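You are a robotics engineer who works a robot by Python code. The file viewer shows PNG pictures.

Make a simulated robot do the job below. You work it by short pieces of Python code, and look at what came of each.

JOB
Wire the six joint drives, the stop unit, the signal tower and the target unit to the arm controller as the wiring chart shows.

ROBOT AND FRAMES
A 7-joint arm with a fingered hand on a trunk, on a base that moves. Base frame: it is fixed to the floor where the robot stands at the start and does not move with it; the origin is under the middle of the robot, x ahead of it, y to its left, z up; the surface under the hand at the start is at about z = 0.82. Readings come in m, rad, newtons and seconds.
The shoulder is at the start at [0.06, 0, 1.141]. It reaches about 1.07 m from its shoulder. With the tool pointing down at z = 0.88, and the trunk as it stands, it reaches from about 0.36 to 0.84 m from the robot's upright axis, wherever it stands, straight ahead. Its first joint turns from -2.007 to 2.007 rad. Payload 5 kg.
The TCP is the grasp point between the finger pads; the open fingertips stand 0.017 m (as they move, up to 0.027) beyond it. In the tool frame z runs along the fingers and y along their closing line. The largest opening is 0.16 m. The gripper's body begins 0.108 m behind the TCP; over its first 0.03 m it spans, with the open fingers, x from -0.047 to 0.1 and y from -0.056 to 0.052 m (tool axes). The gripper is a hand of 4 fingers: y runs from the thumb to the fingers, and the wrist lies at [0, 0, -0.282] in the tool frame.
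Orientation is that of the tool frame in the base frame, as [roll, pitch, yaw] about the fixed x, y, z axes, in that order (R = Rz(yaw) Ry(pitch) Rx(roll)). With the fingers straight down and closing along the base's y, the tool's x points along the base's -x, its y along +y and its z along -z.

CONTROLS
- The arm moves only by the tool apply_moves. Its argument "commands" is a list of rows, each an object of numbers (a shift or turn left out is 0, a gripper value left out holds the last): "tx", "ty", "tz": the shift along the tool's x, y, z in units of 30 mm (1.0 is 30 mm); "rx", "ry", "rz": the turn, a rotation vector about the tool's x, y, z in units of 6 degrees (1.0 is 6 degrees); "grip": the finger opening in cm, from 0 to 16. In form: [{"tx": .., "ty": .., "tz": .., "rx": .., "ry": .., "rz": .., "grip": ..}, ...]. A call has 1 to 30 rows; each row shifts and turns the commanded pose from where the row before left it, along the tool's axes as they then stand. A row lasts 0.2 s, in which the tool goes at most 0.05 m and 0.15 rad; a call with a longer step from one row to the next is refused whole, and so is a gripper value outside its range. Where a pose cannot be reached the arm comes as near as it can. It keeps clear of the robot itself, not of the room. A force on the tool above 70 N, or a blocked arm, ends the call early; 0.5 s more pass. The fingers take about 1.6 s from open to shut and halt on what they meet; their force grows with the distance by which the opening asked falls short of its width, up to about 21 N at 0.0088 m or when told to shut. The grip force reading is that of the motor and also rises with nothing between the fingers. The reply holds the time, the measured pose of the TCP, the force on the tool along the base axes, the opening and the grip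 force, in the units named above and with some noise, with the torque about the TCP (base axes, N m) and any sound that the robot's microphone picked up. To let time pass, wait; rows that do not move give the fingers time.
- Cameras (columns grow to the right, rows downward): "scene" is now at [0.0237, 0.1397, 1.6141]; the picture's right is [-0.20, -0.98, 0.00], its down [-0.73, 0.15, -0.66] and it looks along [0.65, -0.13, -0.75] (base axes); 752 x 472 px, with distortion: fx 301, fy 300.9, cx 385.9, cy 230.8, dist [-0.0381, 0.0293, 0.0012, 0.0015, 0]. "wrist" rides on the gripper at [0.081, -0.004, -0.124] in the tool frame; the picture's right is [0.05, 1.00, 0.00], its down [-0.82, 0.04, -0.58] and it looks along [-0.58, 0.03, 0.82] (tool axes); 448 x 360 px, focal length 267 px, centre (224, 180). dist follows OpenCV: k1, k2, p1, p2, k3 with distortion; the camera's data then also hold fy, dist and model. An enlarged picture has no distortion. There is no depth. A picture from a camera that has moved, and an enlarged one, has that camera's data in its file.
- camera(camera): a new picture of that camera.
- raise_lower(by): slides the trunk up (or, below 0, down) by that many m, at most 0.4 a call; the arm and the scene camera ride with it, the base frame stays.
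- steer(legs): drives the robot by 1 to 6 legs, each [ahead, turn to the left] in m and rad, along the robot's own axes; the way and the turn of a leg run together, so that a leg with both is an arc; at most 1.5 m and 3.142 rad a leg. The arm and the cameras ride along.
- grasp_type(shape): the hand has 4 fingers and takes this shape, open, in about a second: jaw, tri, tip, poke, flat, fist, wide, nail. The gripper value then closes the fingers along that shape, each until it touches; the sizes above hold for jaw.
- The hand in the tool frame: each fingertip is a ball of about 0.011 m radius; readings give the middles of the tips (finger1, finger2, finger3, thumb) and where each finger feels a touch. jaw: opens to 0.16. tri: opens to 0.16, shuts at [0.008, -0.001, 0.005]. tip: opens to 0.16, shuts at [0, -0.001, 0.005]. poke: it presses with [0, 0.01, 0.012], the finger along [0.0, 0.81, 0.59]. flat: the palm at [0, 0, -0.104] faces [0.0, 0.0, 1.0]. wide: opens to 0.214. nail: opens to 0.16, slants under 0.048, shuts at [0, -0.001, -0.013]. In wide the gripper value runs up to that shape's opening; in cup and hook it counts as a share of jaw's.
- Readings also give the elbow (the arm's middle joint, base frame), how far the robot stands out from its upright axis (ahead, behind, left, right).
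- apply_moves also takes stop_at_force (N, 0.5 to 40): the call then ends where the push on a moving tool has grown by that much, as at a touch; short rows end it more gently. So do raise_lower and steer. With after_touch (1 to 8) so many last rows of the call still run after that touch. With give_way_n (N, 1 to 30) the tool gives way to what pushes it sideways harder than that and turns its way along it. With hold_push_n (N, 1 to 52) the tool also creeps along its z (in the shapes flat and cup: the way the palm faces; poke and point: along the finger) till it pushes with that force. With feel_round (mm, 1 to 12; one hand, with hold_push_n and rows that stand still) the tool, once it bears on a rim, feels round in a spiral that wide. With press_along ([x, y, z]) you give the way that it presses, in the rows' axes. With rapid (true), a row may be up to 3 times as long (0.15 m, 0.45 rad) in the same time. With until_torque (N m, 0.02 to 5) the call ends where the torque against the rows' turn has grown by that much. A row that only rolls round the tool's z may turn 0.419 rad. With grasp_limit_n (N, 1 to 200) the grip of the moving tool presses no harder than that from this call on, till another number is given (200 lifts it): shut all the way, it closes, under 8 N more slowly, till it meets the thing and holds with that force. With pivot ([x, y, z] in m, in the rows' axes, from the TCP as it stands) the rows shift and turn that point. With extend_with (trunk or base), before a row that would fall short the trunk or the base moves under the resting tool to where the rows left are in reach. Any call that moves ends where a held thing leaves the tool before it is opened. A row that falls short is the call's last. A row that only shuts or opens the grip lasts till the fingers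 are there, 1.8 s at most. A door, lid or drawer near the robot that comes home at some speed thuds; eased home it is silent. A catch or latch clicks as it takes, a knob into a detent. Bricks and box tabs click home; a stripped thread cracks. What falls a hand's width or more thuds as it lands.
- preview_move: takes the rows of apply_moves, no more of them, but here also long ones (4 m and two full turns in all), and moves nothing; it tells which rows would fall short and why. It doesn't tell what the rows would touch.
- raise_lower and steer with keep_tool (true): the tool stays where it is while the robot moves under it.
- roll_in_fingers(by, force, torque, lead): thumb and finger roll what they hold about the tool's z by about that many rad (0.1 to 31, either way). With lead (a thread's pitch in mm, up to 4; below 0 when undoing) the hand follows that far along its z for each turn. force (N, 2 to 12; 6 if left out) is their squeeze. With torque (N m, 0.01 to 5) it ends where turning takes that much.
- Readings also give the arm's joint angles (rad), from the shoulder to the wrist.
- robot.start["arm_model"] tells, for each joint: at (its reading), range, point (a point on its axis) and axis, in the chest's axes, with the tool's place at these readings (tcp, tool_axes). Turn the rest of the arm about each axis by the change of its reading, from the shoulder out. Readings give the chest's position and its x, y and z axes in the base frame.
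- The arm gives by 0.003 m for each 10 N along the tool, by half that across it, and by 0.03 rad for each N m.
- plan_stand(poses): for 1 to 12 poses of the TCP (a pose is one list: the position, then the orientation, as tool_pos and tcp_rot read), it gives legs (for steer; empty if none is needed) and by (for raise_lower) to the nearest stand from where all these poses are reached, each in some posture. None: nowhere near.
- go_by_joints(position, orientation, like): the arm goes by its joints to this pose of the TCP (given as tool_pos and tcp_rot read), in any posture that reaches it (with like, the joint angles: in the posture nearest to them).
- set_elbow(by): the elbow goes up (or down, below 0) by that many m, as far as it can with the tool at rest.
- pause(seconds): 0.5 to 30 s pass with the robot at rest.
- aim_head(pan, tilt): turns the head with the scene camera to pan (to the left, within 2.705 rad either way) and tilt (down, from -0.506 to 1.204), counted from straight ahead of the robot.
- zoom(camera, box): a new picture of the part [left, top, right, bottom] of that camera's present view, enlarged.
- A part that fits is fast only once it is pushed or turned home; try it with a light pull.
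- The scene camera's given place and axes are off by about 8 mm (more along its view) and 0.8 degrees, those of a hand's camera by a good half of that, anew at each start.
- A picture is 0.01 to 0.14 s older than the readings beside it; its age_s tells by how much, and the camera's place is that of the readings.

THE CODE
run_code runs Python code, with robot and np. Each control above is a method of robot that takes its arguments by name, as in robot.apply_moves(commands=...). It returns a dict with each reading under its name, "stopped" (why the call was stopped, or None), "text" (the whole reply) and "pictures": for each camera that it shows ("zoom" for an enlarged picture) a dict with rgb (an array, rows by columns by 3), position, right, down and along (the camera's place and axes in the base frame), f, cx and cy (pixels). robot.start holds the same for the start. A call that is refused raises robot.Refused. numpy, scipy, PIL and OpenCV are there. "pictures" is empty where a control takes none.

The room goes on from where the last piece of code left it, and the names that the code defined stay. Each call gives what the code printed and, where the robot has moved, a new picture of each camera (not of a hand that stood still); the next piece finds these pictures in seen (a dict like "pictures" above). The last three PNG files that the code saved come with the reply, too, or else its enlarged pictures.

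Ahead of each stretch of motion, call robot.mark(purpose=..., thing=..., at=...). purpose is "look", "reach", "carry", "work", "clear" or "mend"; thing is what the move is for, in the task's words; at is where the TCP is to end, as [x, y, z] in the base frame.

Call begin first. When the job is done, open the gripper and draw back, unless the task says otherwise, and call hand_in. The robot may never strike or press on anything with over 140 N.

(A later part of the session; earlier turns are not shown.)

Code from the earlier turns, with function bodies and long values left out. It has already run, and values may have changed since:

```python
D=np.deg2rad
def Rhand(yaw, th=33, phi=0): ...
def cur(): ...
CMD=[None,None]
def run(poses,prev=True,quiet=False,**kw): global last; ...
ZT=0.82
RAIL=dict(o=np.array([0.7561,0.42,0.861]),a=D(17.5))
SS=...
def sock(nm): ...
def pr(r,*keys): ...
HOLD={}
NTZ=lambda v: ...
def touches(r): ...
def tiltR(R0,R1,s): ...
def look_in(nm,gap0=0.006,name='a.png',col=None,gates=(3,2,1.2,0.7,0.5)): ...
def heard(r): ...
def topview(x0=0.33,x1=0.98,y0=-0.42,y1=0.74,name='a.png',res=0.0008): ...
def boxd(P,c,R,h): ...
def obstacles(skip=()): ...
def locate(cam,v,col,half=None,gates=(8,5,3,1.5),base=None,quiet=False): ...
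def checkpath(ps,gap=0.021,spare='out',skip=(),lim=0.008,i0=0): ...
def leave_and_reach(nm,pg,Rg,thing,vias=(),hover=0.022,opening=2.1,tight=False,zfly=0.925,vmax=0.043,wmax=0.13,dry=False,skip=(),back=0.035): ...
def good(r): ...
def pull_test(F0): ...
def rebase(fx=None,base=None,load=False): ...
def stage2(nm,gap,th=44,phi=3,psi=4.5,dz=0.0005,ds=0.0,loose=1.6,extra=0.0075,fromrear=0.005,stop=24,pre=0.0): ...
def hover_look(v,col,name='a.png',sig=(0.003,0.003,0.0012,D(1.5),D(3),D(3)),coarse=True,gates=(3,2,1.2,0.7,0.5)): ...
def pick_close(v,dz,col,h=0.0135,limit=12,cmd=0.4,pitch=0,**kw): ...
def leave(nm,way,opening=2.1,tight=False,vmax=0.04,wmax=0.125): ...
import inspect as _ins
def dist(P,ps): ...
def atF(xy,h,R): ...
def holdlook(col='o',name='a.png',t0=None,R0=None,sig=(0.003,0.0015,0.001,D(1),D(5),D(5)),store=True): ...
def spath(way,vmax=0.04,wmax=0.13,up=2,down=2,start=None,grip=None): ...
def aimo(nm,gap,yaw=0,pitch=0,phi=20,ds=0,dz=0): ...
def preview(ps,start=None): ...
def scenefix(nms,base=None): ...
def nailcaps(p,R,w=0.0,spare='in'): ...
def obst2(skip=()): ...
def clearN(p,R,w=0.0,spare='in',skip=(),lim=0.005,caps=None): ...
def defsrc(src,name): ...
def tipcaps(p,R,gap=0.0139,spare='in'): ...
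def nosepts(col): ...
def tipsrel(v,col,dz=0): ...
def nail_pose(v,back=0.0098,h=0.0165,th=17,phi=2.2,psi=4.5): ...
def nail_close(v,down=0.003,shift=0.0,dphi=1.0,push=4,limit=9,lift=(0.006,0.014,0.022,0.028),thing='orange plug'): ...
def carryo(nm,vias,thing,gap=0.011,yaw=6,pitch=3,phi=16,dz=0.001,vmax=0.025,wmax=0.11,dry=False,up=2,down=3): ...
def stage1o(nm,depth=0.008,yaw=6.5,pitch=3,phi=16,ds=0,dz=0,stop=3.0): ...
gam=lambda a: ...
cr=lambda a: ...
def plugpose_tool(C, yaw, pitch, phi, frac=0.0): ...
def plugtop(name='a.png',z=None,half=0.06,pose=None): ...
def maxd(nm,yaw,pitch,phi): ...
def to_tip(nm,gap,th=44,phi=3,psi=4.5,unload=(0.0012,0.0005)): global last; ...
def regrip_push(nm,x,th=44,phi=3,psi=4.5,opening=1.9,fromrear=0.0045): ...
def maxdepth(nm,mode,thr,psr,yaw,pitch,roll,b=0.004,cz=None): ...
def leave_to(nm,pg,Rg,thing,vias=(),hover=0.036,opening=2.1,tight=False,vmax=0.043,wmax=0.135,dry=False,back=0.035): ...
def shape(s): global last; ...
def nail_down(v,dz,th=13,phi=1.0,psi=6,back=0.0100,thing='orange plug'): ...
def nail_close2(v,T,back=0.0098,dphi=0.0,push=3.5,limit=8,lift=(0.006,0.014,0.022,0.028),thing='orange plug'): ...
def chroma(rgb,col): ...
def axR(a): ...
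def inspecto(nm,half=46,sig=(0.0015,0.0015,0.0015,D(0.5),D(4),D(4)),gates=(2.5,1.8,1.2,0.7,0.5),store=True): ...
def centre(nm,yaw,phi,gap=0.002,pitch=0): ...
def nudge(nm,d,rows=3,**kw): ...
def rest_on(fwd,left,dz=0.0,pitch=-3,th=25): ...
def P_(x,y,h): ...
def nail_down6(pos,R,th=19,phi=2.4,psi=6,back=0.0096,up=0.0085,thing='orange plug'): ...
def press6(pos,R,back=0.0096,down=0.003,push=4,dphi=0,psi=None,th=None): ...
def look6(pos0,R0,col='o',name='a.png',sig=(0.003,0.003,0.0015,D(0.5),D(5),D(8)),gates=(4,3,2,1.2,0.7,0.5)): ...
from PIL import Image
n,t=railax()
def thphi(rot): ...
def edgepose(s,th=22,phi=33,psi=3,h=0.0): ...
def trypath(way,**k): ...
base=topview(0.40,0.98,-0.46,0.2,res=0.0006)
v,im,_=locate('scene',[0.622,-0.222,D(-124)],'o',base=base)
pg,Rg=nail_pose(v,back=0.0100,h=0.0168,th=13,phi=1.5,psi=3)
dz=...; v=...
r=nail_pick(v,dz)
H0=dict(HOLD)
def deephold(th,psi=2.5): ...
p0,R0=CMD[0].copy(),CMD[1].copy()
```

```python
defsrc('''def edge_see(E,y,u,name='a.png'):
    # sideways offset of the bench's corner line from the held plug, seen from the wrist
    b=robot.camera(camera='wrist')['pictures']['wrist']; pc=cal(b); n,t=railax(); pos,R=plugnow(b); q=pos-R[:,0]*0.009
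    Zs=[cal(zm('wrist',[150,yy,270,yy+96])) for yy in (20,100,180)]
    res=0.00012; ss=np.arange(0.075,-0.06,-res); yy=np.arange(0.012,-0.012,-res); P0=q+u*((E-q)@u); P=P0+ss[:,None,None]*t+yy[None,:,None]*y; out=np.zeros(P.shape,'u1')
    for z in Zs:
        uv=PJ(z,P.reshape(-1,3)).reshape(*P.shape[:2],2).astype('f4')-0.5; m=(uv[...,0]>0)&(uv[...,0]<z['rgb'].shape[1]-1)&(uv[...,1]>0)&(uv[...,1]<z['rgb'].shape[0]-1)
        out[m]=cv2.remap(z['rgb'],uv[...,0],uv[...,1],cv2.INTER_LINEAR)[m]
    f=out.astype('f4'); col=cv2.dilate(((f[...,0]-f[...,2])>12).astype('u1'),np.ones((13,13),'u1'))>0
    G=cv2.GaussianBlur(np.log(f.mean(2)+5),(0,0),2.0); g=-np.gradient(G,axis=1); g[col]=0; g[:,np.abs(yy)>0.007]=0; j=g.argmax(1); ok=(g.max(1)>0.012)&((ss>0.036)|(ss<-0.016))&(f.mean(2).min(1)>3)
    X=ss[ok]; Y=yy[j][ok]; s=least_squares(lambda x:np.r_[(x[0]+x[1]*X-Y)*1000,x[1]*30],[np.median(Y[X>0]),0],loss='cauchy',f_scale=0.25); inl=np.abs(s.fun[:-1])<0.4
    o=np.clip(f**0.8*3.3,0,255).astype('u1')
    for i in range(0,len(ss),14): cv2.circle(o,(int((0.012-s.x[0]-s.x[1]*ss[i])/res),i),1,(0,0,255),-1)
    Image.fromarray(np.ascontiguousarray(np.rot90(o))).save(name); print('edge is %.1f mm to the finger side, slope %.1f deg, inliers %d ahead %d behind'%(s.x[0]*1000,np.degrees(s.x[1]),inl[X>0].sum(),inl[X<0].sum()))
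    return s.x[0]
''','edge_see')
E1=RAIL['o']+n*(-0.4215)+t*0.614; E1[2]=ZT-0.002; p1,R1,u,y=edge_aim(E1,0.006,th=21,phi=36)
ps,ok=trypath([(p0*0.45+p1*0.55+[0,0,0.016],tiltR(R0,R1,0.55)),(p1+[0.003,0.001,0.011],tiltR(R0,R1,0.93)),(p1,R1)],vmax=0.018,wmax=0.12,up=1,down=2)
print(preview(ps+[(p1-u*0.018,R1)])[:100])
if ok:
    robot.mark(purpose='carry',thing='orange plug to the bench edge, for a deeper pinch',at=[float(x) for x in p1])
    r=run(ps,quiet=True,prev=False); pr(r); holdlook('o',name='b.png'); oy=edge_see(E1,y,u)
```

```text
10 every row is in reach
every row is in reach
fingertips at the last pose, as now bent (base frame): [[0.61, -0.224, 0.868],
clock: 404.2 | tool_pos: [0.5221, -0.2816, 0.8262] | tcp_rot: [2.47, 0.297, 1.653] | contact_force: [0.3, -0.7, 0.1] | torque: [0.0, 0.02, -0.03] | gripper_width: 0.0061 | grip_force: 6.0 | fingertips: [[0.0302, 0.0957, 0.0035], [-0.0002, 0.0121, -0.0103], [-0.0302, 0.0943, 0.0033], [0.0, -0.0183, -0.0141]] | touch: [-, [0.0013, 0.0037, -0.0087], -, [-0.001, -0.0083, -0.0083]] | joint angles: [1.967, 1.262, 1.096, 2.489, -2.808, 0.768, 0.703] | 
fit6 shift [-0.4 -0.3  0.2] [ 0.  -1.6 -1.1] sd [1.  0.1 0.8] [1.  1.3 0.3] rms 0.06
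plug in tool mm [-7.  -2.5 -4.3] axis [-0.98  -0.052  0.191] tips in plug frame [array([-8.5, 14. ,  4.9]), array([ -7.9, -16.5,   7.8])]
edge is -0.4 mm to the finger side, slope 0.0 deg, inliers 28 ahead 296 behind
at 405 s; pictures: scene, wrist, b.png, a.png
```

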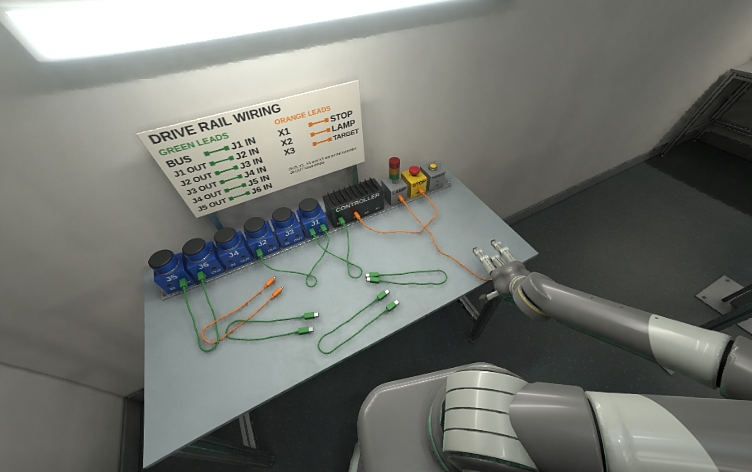

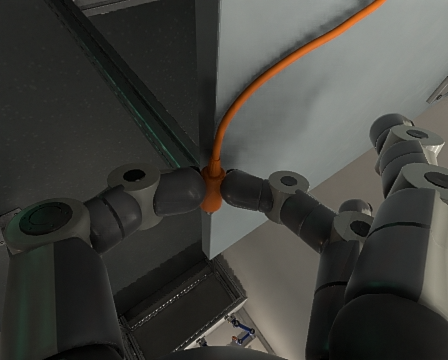

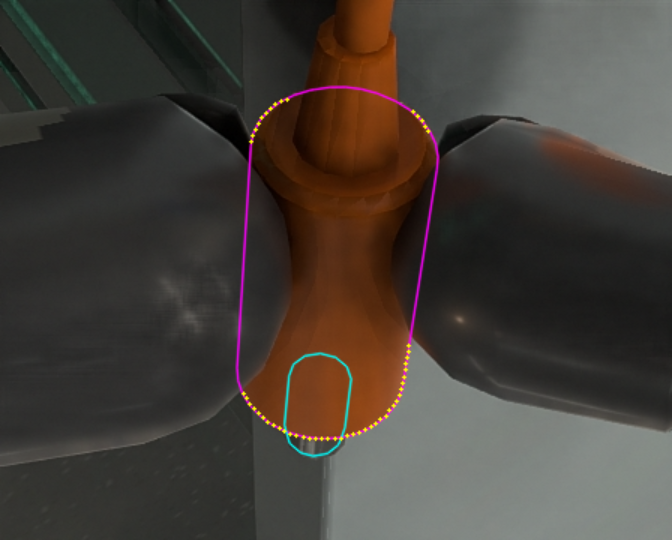

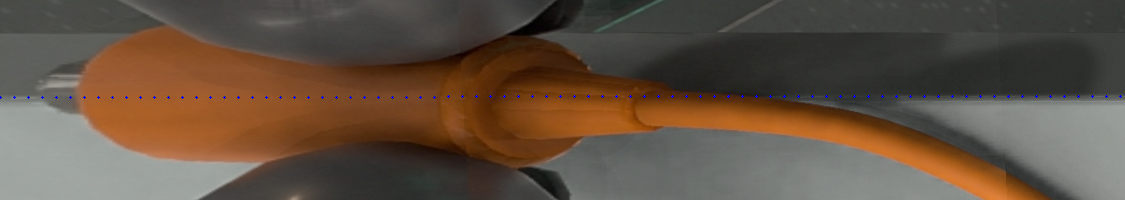

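```python
defsrc('''def edge_press(oy,fwd=0.0016,L=0.014):
    p0,R0=CMD[0].copy(),CMD[1].copy()
    ps=[(p0-u*a+y*oy*min(1,a/0.005)+t*fwd*np.clip((a-0.004)/0.005,0,1),R0) for a in np.r_[0.003,np.arange(0.006,L+1e-6,0.002)]]
    robot.mark(purpose='work',thing='orange plug: deeper pinch against the bench edge',at=[float(x) for x in ps[-1][0]])
    r=run(ps,quiet=True,prev=False,stop_at_force=6,grasp_limit_n=4); F=np.array(r['contact_force']); print('F along u,y,t',F@u,F@y,F@t,'went',(cur()[0]-p0)@u)
    th=np.arcsin(CMD[1][:,2]@t); holdlook('o',name='b.png',t0=np.array([-0.0072,-0.002,-0.0045]),R0=axR([-np.cos(th),-0.04,np.sin(th)]),sig=(0.0015,0.0015,0.002,D(1),D(3),D(5))); return r
''','edge_press')
r=edge_press(oy+0.0003)
```

```text
clock: 406.0
tool_pos: [0.5234, -0.2829, 0.8223]
tcp_rot: [2.471, 0.295, 1.653]
contact_force: [-1.5, -1.5, 3.0]
torque: [0.01, 0.02, -0.01]
gripper_width: 0.0071
grip_force: 4.1
shape: nail
fingertips: [[0.0295, 0.1036, 0.0004], [-0.0002, 0.0131, -0.012], [-0.0294, 0.1042, -0.0001], [0.0, -0.0183, -0.0141]]
touch: [-, [0.0007, 0.0057, -0.0096], -, [-0.0006, -0.0082, -0.0093]]
joint angles: [1.955, 1.274, 1.091, 2.478, -2.813, 0.775, 0.702]
elbow: [0.0334, -0.3613, 1.2384]
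joints allow a turn about the tool's z of: [2.269, -3.84]
trunk travel left (down, up): [-0.751, 0.239]
robot x, y, heading: [0.0777, -0.0023, -0.001]
stands out: [0.542, 0.302, 0.345, 0.434]
chest position: [0.0792, -0.0001, 1.1427]
chest axes: [[1.0, 0.0001, 0.0002], [-0.0001, 1.0, 0.0001], [-0.0002, -0.0001, 1.0]]
head pan, tilt: [-0.201, 0.846]
stopped in row 5: the force on the tool changed by as much as was asked; the commanded pose now lies on the row's line, as far along as the tool got
F along u,y,t 3.531600614415101 0.24307361410640627 0.9842318417873552 went -0.006505995997821685
fit6 shift [-0.4 -0.3 -0.3] [ 0.  -5.8 -0.9] sd [1.2 0.1 0.8] [1.  1.3 0.3] rms 0.06
plug in tool mm [-6.8 -2.3 -4.4] axis [-0.964 -0.055  0.261] tips in plug frame [array([-9.2, 14.8,  5.7]), array([ -8.2, -16.6,   7.5])]
at 406 s; pictures: scene, wrist, b.png
```

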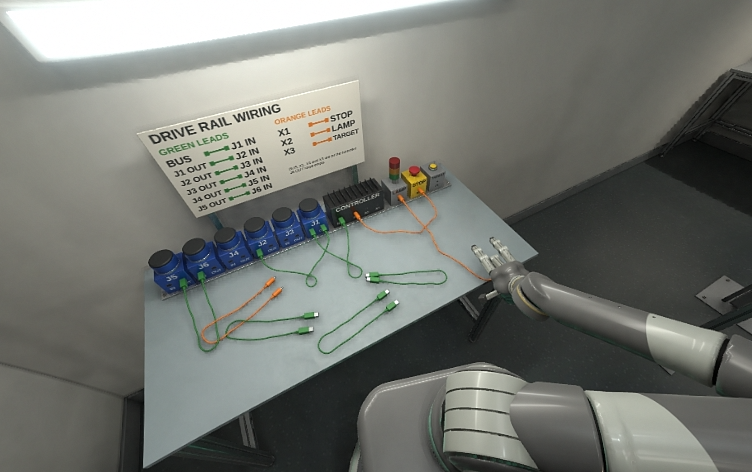

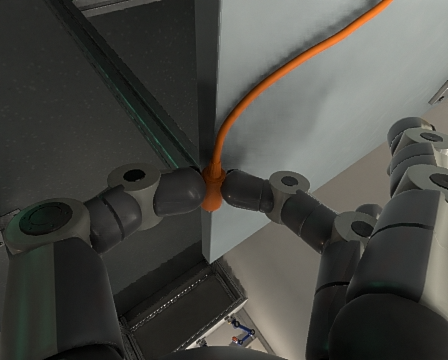

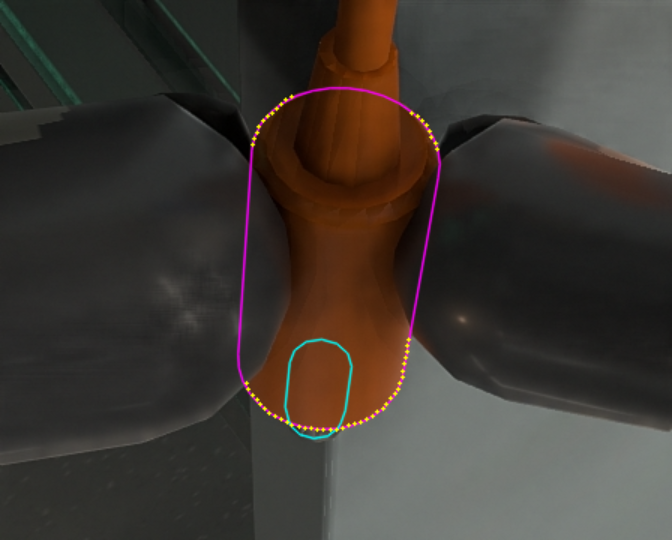

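```python
defsrc('''def edge_sink(L,fwd=0.001,g=1.1):
    rebase(); p0,R0=CMD[0].copy(),CMD[1].copy()
    ps=[(p0-u*L*a+t*fwd*a,R0,g) for a in (0.3,0.6,0.85,1.0)]+[(p0-u*L+t*fwd,R0)]
    r=run(ps,quiet=True,prev=False); F=np.array(r['contact_force']); print('F along u,y,t',F@u,F@y,F@t,'w',r['gripper_width'],r['grip_force'],touches(r))
    th=np.arcsin(R0[:,2]@t); holdlook('o',name='b.png',t0=np.array([-0.0088,-0.0015,-0.0085]),R0=axR([-np.cos(th),-0.06,np.sin(th)]),sig=(0.0015,0.0015,0.0015,D(1),D(3),D(5))); return r
''','edge_sink')
r=edge_sink(0.0066)
```

```text
F along u,y,t 0.05462150603926824 1.285861239981908 -0.20875191637489737 w 0.012 0.1 [None, [0.0022, 0.0071, -0.0125], None, [-0.0031, -0.0092, -0.0125]]
fit6 shift [-1.1 -1.1  1.5] [ -0.   -8.6 -13.2] sd [0.9 0.1 0.5] [1.  1.1 0.5] rms 0.05
plug in tool mm [ -8.2  -2.5 -10.4] axis [-0.936 -0.285  0.206] tips in plug frame [array([-13.1,  15.6,  -1.1]), array([ -4. , -18.7,   1.9])]
at 407 s; pictures: scene, wrist, b.png
```

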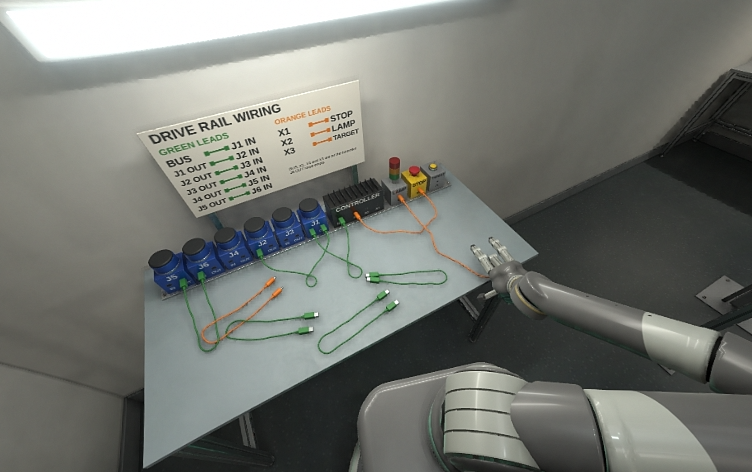

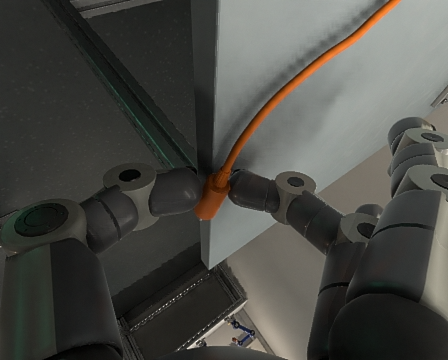

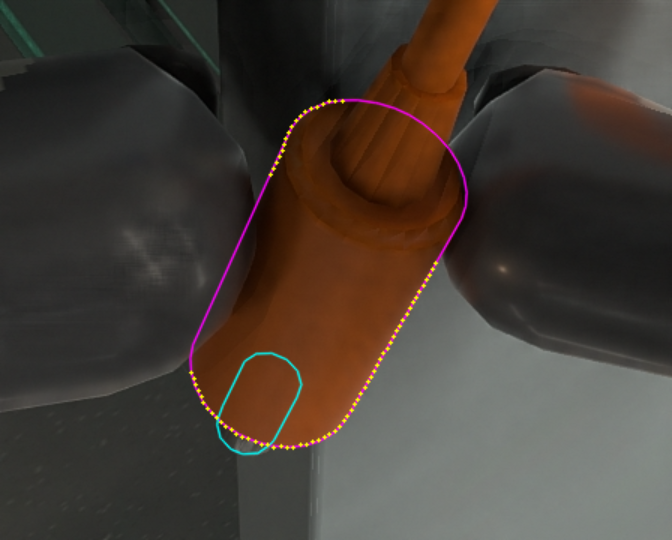

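```python
p0,R0=CMD[0].copy(),CMD[1].copy(); p1=p0+t*0.0012
r=run([(p1,R0),(p1,R0,0.0),(p1,R0)],quiet=True,prev=False,grasp_limit_n=200); pr(r)
holdlook('o',name='b.png',t0=np.array([-0.0078,-0.002,-0.0104]),R0=axR([-0.96,-0.14,0.22]),sig=(0.0015,0.0015,0.0015,D(1),D(4),D(8)))
```

```text
clock: 408.6 | tool_pos: [0.5303, -0.2834, 0.8158] | tcp_rot: [2.472, 0.295, 1.65] | contact_force: [0.4, 0.2, 0.3] | mean force: [0.23, -0.14, 0.08] | torque: [0.01, -0.02, 0.01] | gripper_width: 0.0091 | grip_force: 21.1 | fingertips: [[0.0304, 0.101, 0.0027], [0.0001, 0.013, -0.0132], [-0.0292, 0.1007, 0.0026], [-0.0002, -0.0183, -0.0143]] | touch: [-, [0.0016, 0.0057, -0.0132], -, [-0.0027, -0.0095, -0.013]] | joint angles: [1.937, 1.29, 1.082, 2.463, -2.826, 0.784, 0.7] | 
fit6 shift [ 0.3 -0.3  0.9] [ 0. -0. -2.] sd [0.9 0.2 0.8] [1.  1.3 0.5] rms 0.05
plug in tool mm [ -8.3  -2.4 -11.2] axis [-0.96  -0.175  0.22 ] tips in plug frame [array([-11.2,  13.6,   0.1]), array([ -5.6, -17.2,   1.3])]
at 409 s; pictures: scene, wrist, b.png
```

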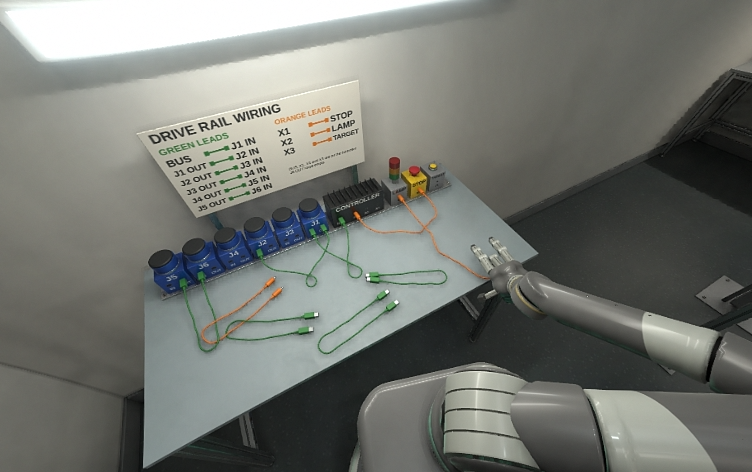

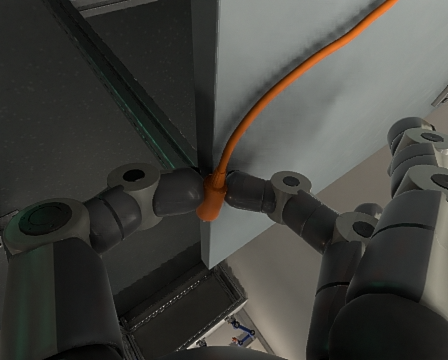

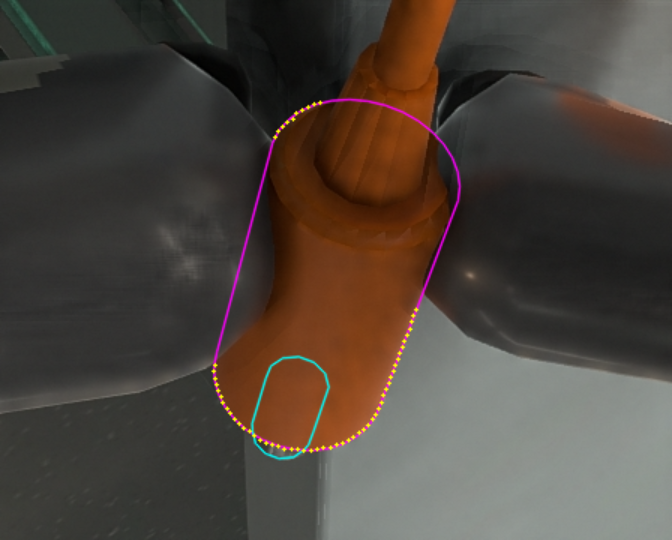

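```python
print([(y_,ph,maxd('X2',y_,0,ph)) for y_ in (1,2,3,4) for ph in (20,24)])
rebase(); p0,R0=CMD[0].copy(),CMD[1].copy(); Rm_=Rhand(-65,15,12)
VI=[(p0+u*0.015+[0,0,0.008],tiltR(R0,Rm_,0.12)),((0.565,-0.255,0.90),Rm_),((0.66,-0.14,0.965),Rhand(-25,14,16)),((0.76,0.01,0.93),Rhand(18,13,21))]
r=carryo('X2',VI,'orange plug',gap=0.009,yaw=3,pitch=0,phi=22,dz=0.001,vmax=0.03,wmax=0.125)
_=inspecto('X2',sig=(0.0015,0.0015,0.0015,D(0.5),D(4),D(6)),gates=(3,2,1.2,0.7,0.5))
```

```text
[(1, 20, '7.5f3t6'), (1, 24, '7.5f3t6'), (2, 20, '8.5f3t6'), (2, 24, '8.5f3t6'), (3, 20, '8.0tht6'), (3, 24, '8.0tht6'), (4, 20, '7.5tht6'), (4, 24, '7.5tht6')]
23 rows; near {('thumb', 'bench'): (-20.1, 0)} | at depth 7.5: [('thumb', 'unit6', 0.9), ('f3', 'unit6', 2.6), ('finger', 'X1', 3.4)]
clock: 413.6 | tool_pos: [0.8164, 0.0696, 0.855] | tcp_rot: [2.753, 0.272, -2.711] | contact_force: [0.5, -0.4, -0.8] | torque: [-0.01, 0.0, 0.03] | gripper_width: 0.0086 | grip_force: 20.6 | fingertips: [[0.0301, 0.0946, 0.0047], [0.0001, 0.013, -0.0132], [-0.03, 0.0939, 0.006], [-0.0011, -0.0165, -0.0147]] | touch: [-, [0.0013, 0.0056, -0.0146], -, [-0.0004, -0.0085, -0.0133]] | joint angles: [0.73, 1.401, 1.267, 1.342, -1.257, 1.22, -1.993] | 
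fix: 19 labels 0 sockets ntz [ 0.33 -2.84  1.18] deg [ 0.04 -0.    0.07] rms [0.04 0.05] sock res []
fit6 shift [0.1 0.5 0.5] [0.  0.9 2.1] sd [1.  0.3 0.8] [0.5 1.6 0.9] rms 0.04
ypr [ 5.  -0.1 21.9] tip-sock n,t,z [-9.17 -5.06  1.69]
tips in plug frame [array([-10.7,  13.6,  -0.6]), array([ -5.9, -15.5,   1.3])] f3 to face -28.98
hold [ -8.5  -1.9 -11.6] [-0.962 -0.139  0.236]
at 414 s; pictures: scene, wrist, a.png
```

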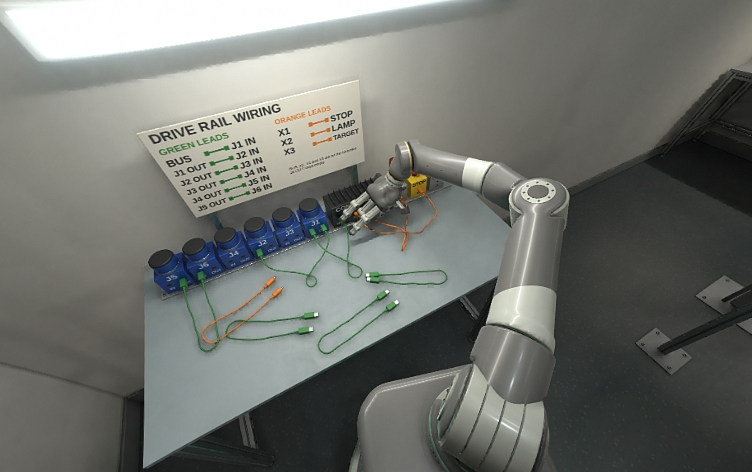

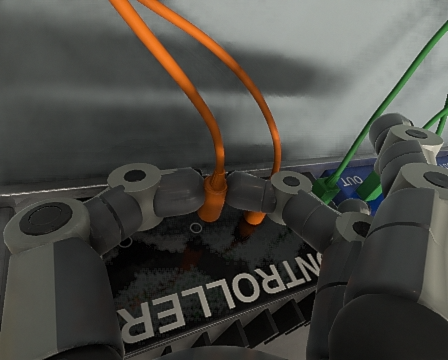

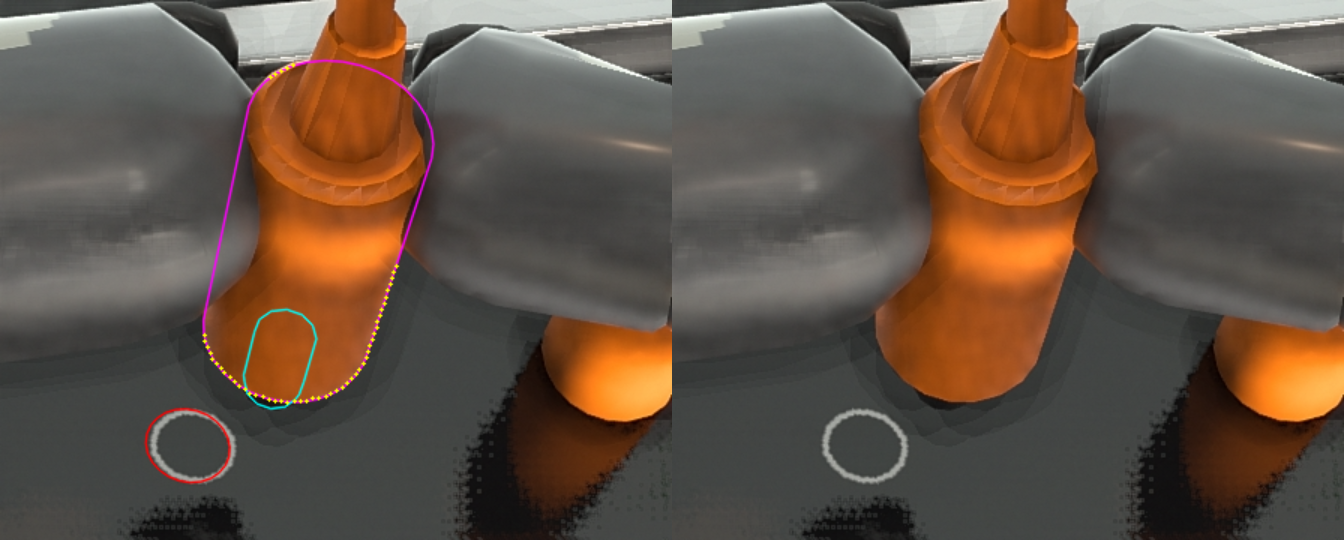

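```python
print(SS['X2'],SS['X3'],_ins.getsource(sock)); SS['X2']-=0.00025
_=centre('X2',4.0,22,gap=0.0012)
```

```text
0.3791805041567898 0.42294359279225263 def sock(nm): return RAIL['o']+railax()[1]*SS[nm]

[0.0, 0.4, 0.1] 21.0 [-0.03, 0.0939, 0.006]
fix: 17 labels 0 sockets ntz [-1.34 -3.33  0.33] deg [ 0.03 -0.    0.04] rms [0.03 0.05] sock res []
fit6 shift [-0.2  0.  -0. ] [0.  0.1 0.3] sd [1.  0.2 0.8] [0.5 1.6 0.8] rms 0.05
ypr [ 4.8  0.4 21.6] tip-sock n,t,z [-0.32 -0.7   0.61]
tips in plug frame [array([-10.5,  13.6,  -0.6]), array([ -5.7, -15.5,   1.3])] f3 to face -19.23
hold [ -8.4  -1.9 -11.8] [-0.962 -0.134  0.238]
at 415 s; pictures: scene, wrist, a.png
```

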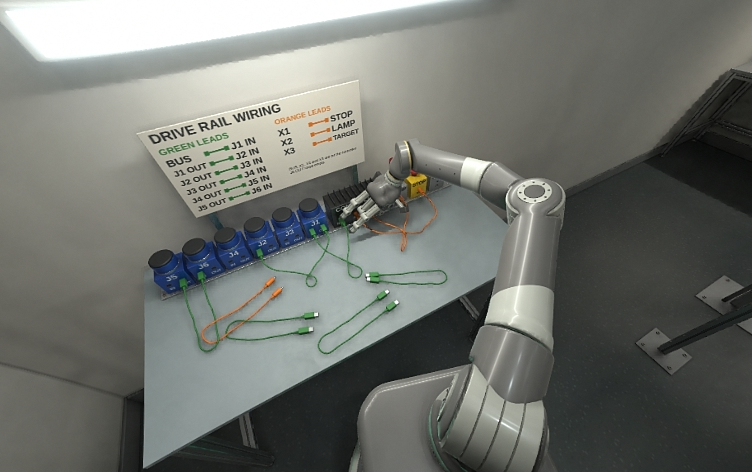

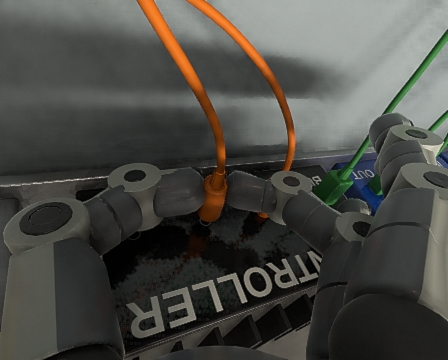

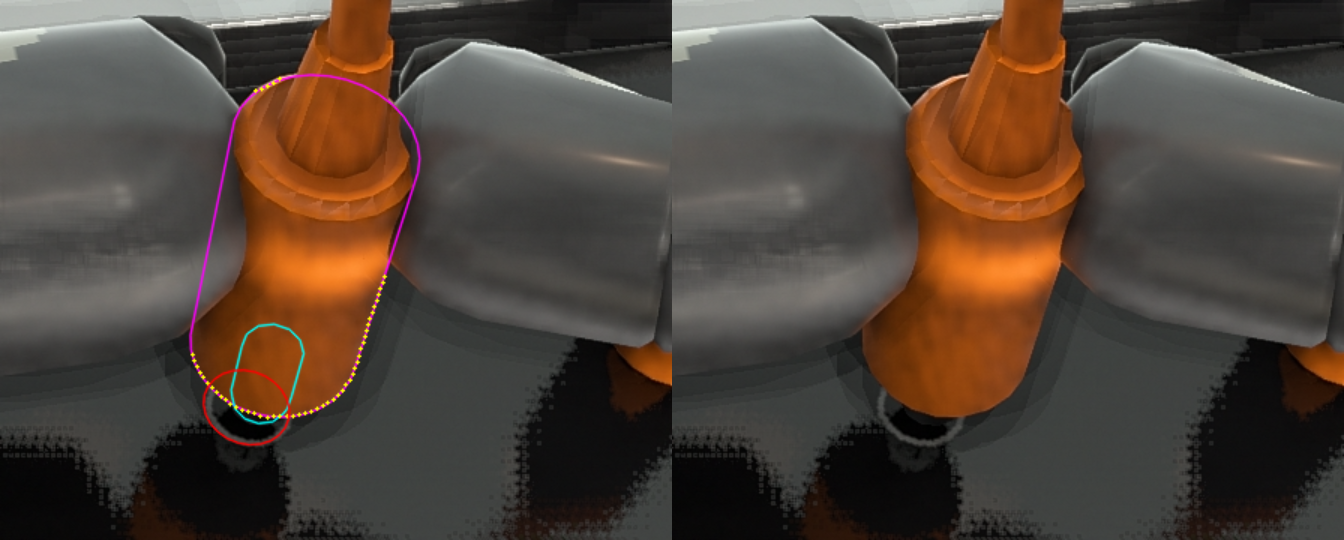

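```python
p0,R0=CMD[0].copy(),CMD[1].copy(); c=t*0.0005+[0,0,-0.0004]
ps=[(p0+c+n*0.0005,R0)]+[(p0+c+n*a-t*b,R0) for a,b in ((0.002,0),(0.0038,0.0002),(0.0056,0.0007),(0.007,0.0012),(0.007,0.0012))]
r=run(ps,quiet=True,prev=False,stop_at_force=9); print('F',NTZ(np.array(r['contact_force']))/1000,NTZ(np.array(r['torque']))/1000,touches(r),heard(r)); _=inspecto('X2')
```

```text
F [-6.2281  1.8252  0.1   ] [ 0.0244  0.1229 -0.05  ] [None, [0.0007, 0.0055, -0.0128], None, [-0.0006, -0.009, -0.0148]] []
fix: 13 labels 0 sockets ntz [-0.09 -2.9   1.61] deg [ 0.03 -0.02  0.03] rms [0.05 0.03] sock res []
fit6 shift [-0.5 -0.4  0.1] [0.  0.6 0.5] sd [1.1 0.2 0.9] [0.5 1.5 1. ] rms 0.04
ypr [ 5.2  0.1 21.6] tip-sock n,t,z [ 4.11 -0.27 -0.01]
tips in plug frame [array([-9.2, 12.7, -1.6]), array([ -6.5, -14.3,   1.8])] f3 to face -14.12
hold [ -7.9  -2.3 -12. ] [-0.961 -0.126  0.247]
at 416 s; pictures: scene, wrist, a.png
```

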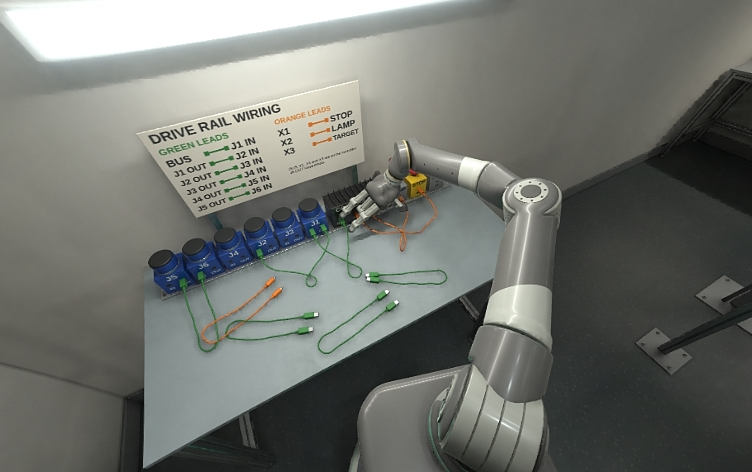

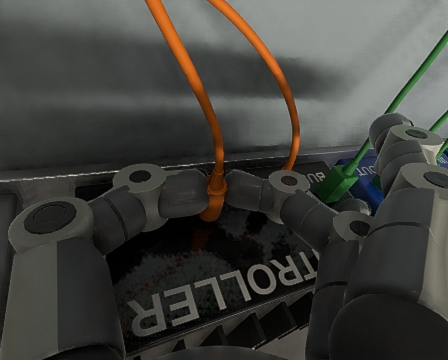

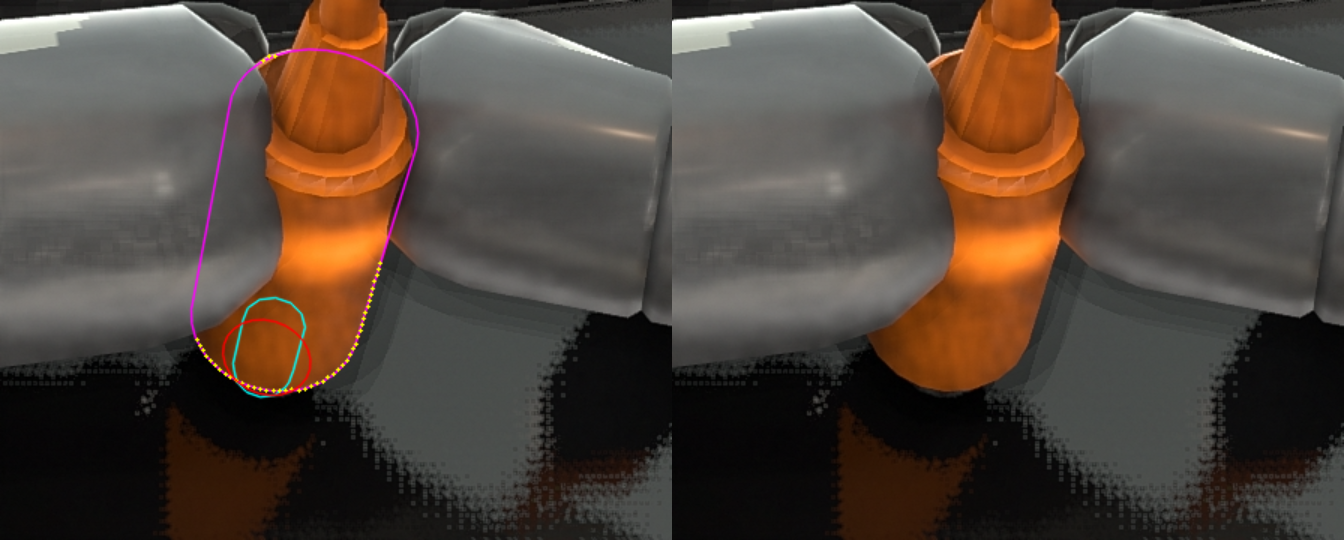

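```python
p0,R0=CMD[0].copy(),CMD[1].copy(); p1=p0-n*0.0015; p2=p0-n*0.0046-t*0.0003
r=run([(p1,R0),(p1,R0,1.4),(p2,R0),(p2,R0),(p2,R0,0.0)],quiet=True,prev=False); pr(r); _=inspecto('X2',sig=(0.002,0.0015,0.0015,D(0.5),D(4),D(4)),gates=(3,2,1.2,0.7,0.5))
```

```text
clock: 418.6 | tool_pos: [0.8266, 0.0699, 0.853] | tcp_rot: [2.758, 0.281, -2.722] | contact_force: [0.9, -1.5, 0.2] | mean force: [0.32, -0.37, -0.07] | torque: [0.02, 0.02, -0.02] | gripper_width: 0.0077 | grip_force: 20.8 | fingertips: [[0.0298, 0.113, -0.005], [-0.0002, 0.014, -0.0122], [-0.0295, 0.1126, -0.0061], [0.0011, -0.0167, -0.015]] | touch: [-, [0.0012, 0.0054, -0.0147], -, [-0.0014, -0.0096, -0.0152]] | joint angles: [0.705, 1.407, 1.26, 1.304, -1.251, 1.216, -1.998] | 
fix: 17 labels 0 sockets ntz [-0.6  -2.66  1.6 ] deg [ 0.03 -0.03  0.02] rms [0.03 0.05] sock res []
fit6 shift [ 2.4 -0.4  1.2] [ 0.   0.8 -0.9] sd [1.5 0.3 1.2] [0.5 3.1 1. ] rms 0.07
ypr [ 4.8 -1.1 21.6] tip-sock n,t,z [ 4.02 -0.43 -0.03]
tips in plug frame [array([-12.1,  15.4,  -3.2]), array([ -9.7, -15.2,  -0.7])] f3 to face -23.7
hold [-10.5  -3.  -12.6] [-0.955 -0.141  0.261]
at 419 s; pictures: scene, wrist, a.png
```

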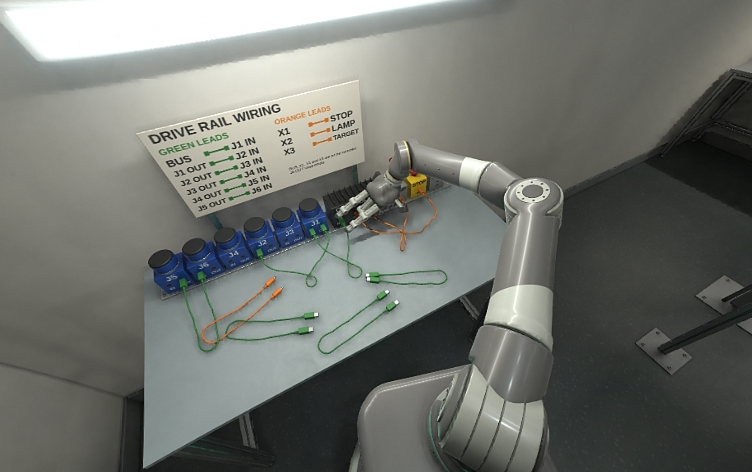

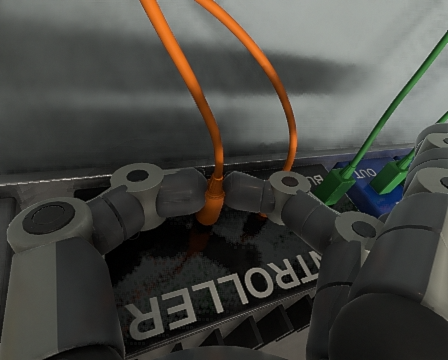

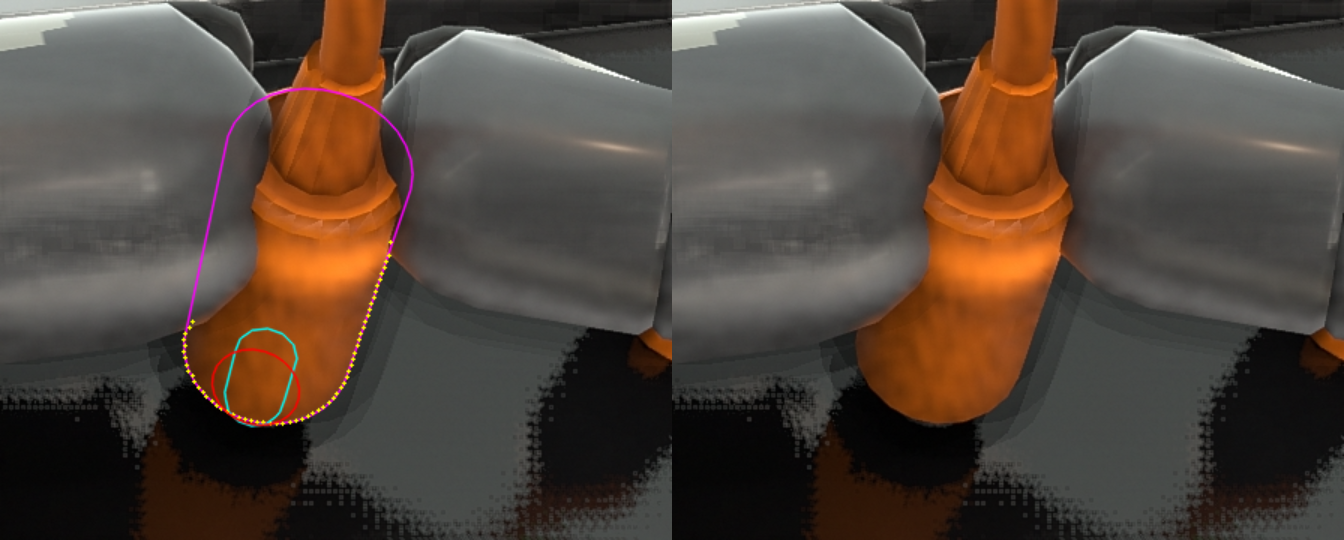

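```python
p0,R0=CMD[0].copy(),CMD[1].copy(); rS=cur()[0]
ps=[(p0+n*a-t*b,R0) for a,b in ((0.0015,0.0012),(0.004,0.0022),(0.0065,0.0028),(0.009,0.003),(0.011,0.003),(0.011,0.003))]
r=run(ps,quiet=True,prev=False,stop_at_force=18); F=NTZ(np.array(r['contact_force']))/1000; print('went',NTZ(cur()[0]-rS),'F',F,NTZ(np.array(r['torque']))/1000,touches(r),heard(r))
if heard(r):
    x,pos,R=look_in('X2',gap0=0.001,col='o',gates=(3,2,1.2,0.7),name='b.png'); r=pull_nail(F[0]-1.5,side=0.002)
x,pos,R=look_in('X2',gap0=0.001,col='o',gates=(3,2,1.2,0.7))
```

```text
went [ 8.05 -0.94  0.8 ] F [-13.9833   4.8494   0.6   ] [ 0.111   0.1814 -0.18  ] [None, [0.0013, 0.0049, -0.0149], [-0.0405, 0.093, 0.0065], [-0.0014, -0.0088, -0.0161]] ['heard: snap']
fix: 15 labels 0 sockets ntz [-0.26 -2.58  0.75] deg [ 0.15 -0.01 -0.02] rms [0.04 0.05] sock res []
tips to socket [array([-68. , -92. ,   9.5]), array([-25.6, -14.5,   3.2]), array([-10.1, -98.2,  25.7]), array([-21.1,  14.7,  -5.8])]
X2 gap mm -0.4 (sd 0.7) yaw,pitch,roll [ 1.9 -1.5  0.2] ds,dz [-0.2  0.1] rms 0.16
by the hold: gap -1.3 tip [10.52 -1.84 -0.39]
pull: went [-2.98 -0.2  -0.3 ] force ntz [ 4.7366  1.2708 -0.8   ] [4.96, -0.38, 0.2] [] None [None, [0.0009, 0.006, -0.0144], [-0.0401, 0.0922, 0.007], [-0.0011, -0.009, -0.0146]]
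fix: 15 labels 0 sockets ntz [-1.8  -2.59  1.04] deg [0.07 0.02 0.1 ] rms [0.04 0.05] sock res []
tips to socket [array([-68.2, -92.1,   9.8]), array([-26.7, -14.2,   3.6]), array([-10.3, -97.8,  26.1]), array([-22.5,  15. ,  -5.4])]
X2 gap mm -0.3 (sd 0.7) yaw,pitch,roll [ 2.4 -1.8  0.7] ds,dz [-0.2  0. ] rms 0.14
by the hold: gap -0.1 tip [ 9.29 -1.14  0.05]
at 421 s; pictures: scene, wrist, b.png, a.png
```

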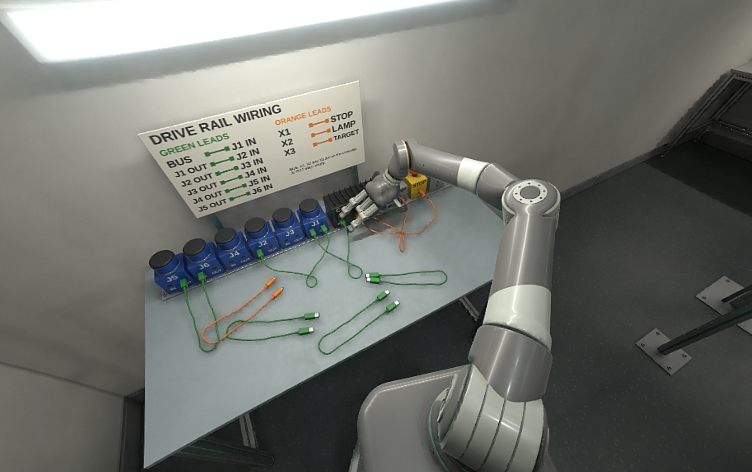

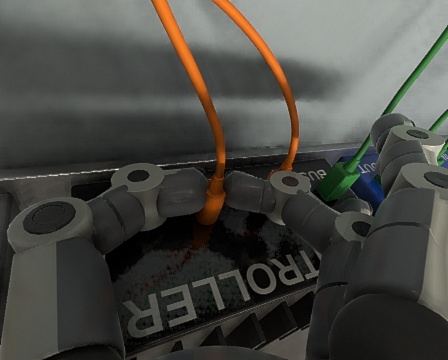

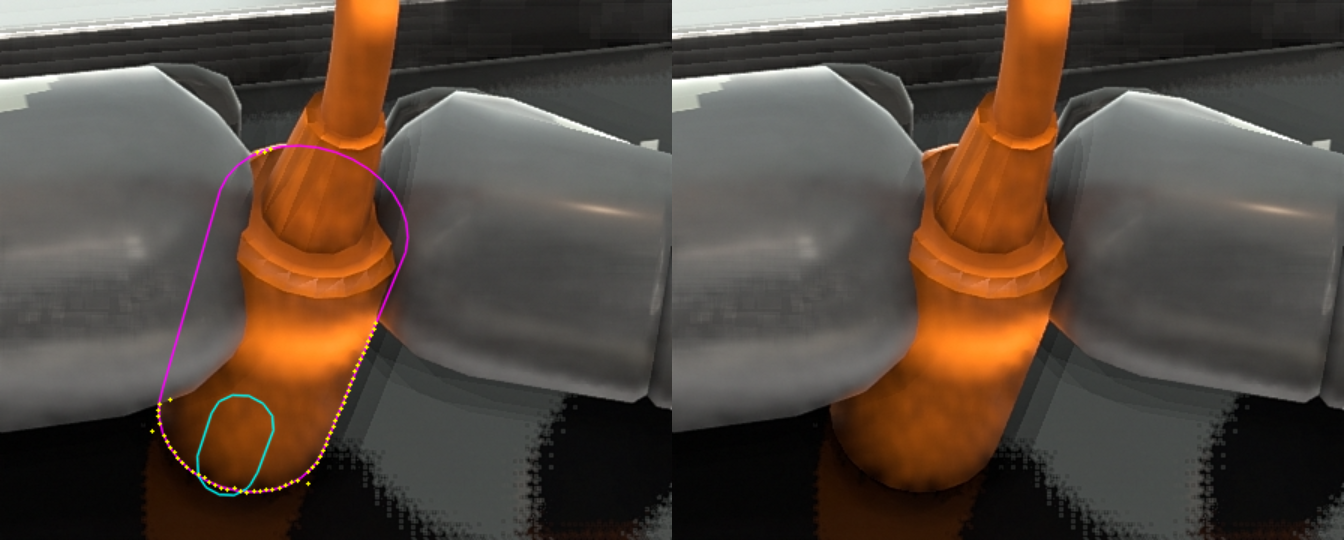

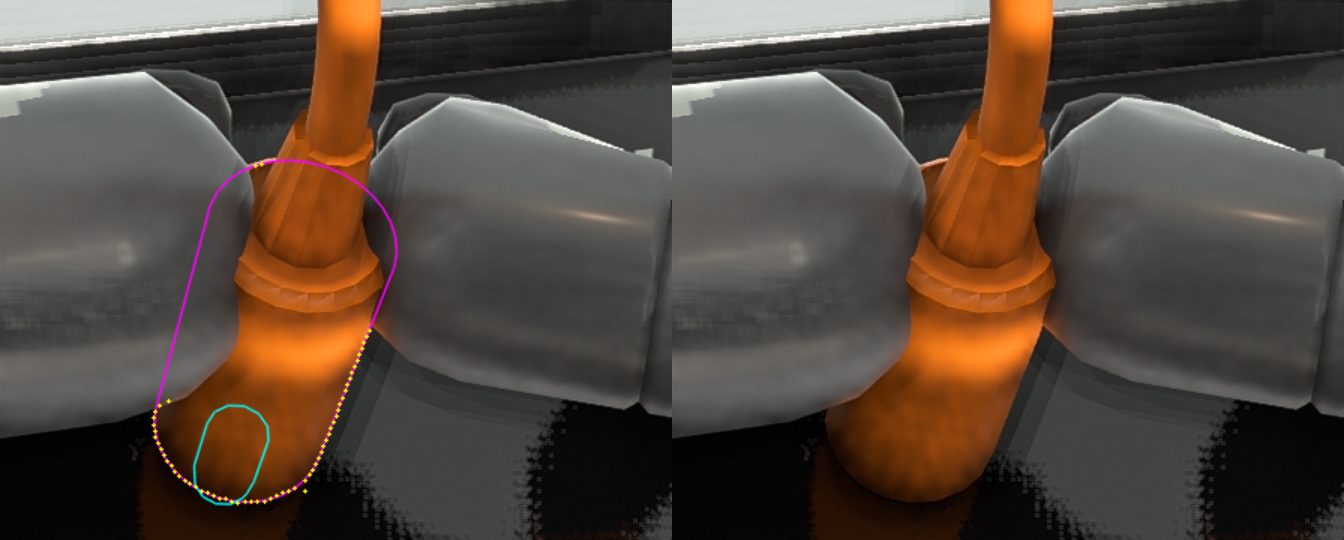

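```python
base=topview(0.38,0.80,0.22,0.70,res=0.0004)
vl,im1,_=locate('scene',[0.642,0.410,D(-40)],'o',base=base); vr,im2,_=locate('scene',[0.607,0.383,D(-40)],'o',base=base)
def rel(a,b): d=np.array([np.cos(a[2]),np.sin(a[2])]); q=b[:2]-a[:2]; return round(q@d*1000,1),round((q[1]*d[0]-q[0]*d[1])*1000,1)
print('r seen from l (ahead,left)',rel(vl,vr))
```

```text
scene at [0.641  0.4083] yaw -44.9 rms 0.16
scene at [0.5999 0.3859] yaw -47.3 rms 0.15
r seen from l (ahead,left) (np.float64(-13.3), np.float64(-44.8))
at 421 s; pictures: a.png
```

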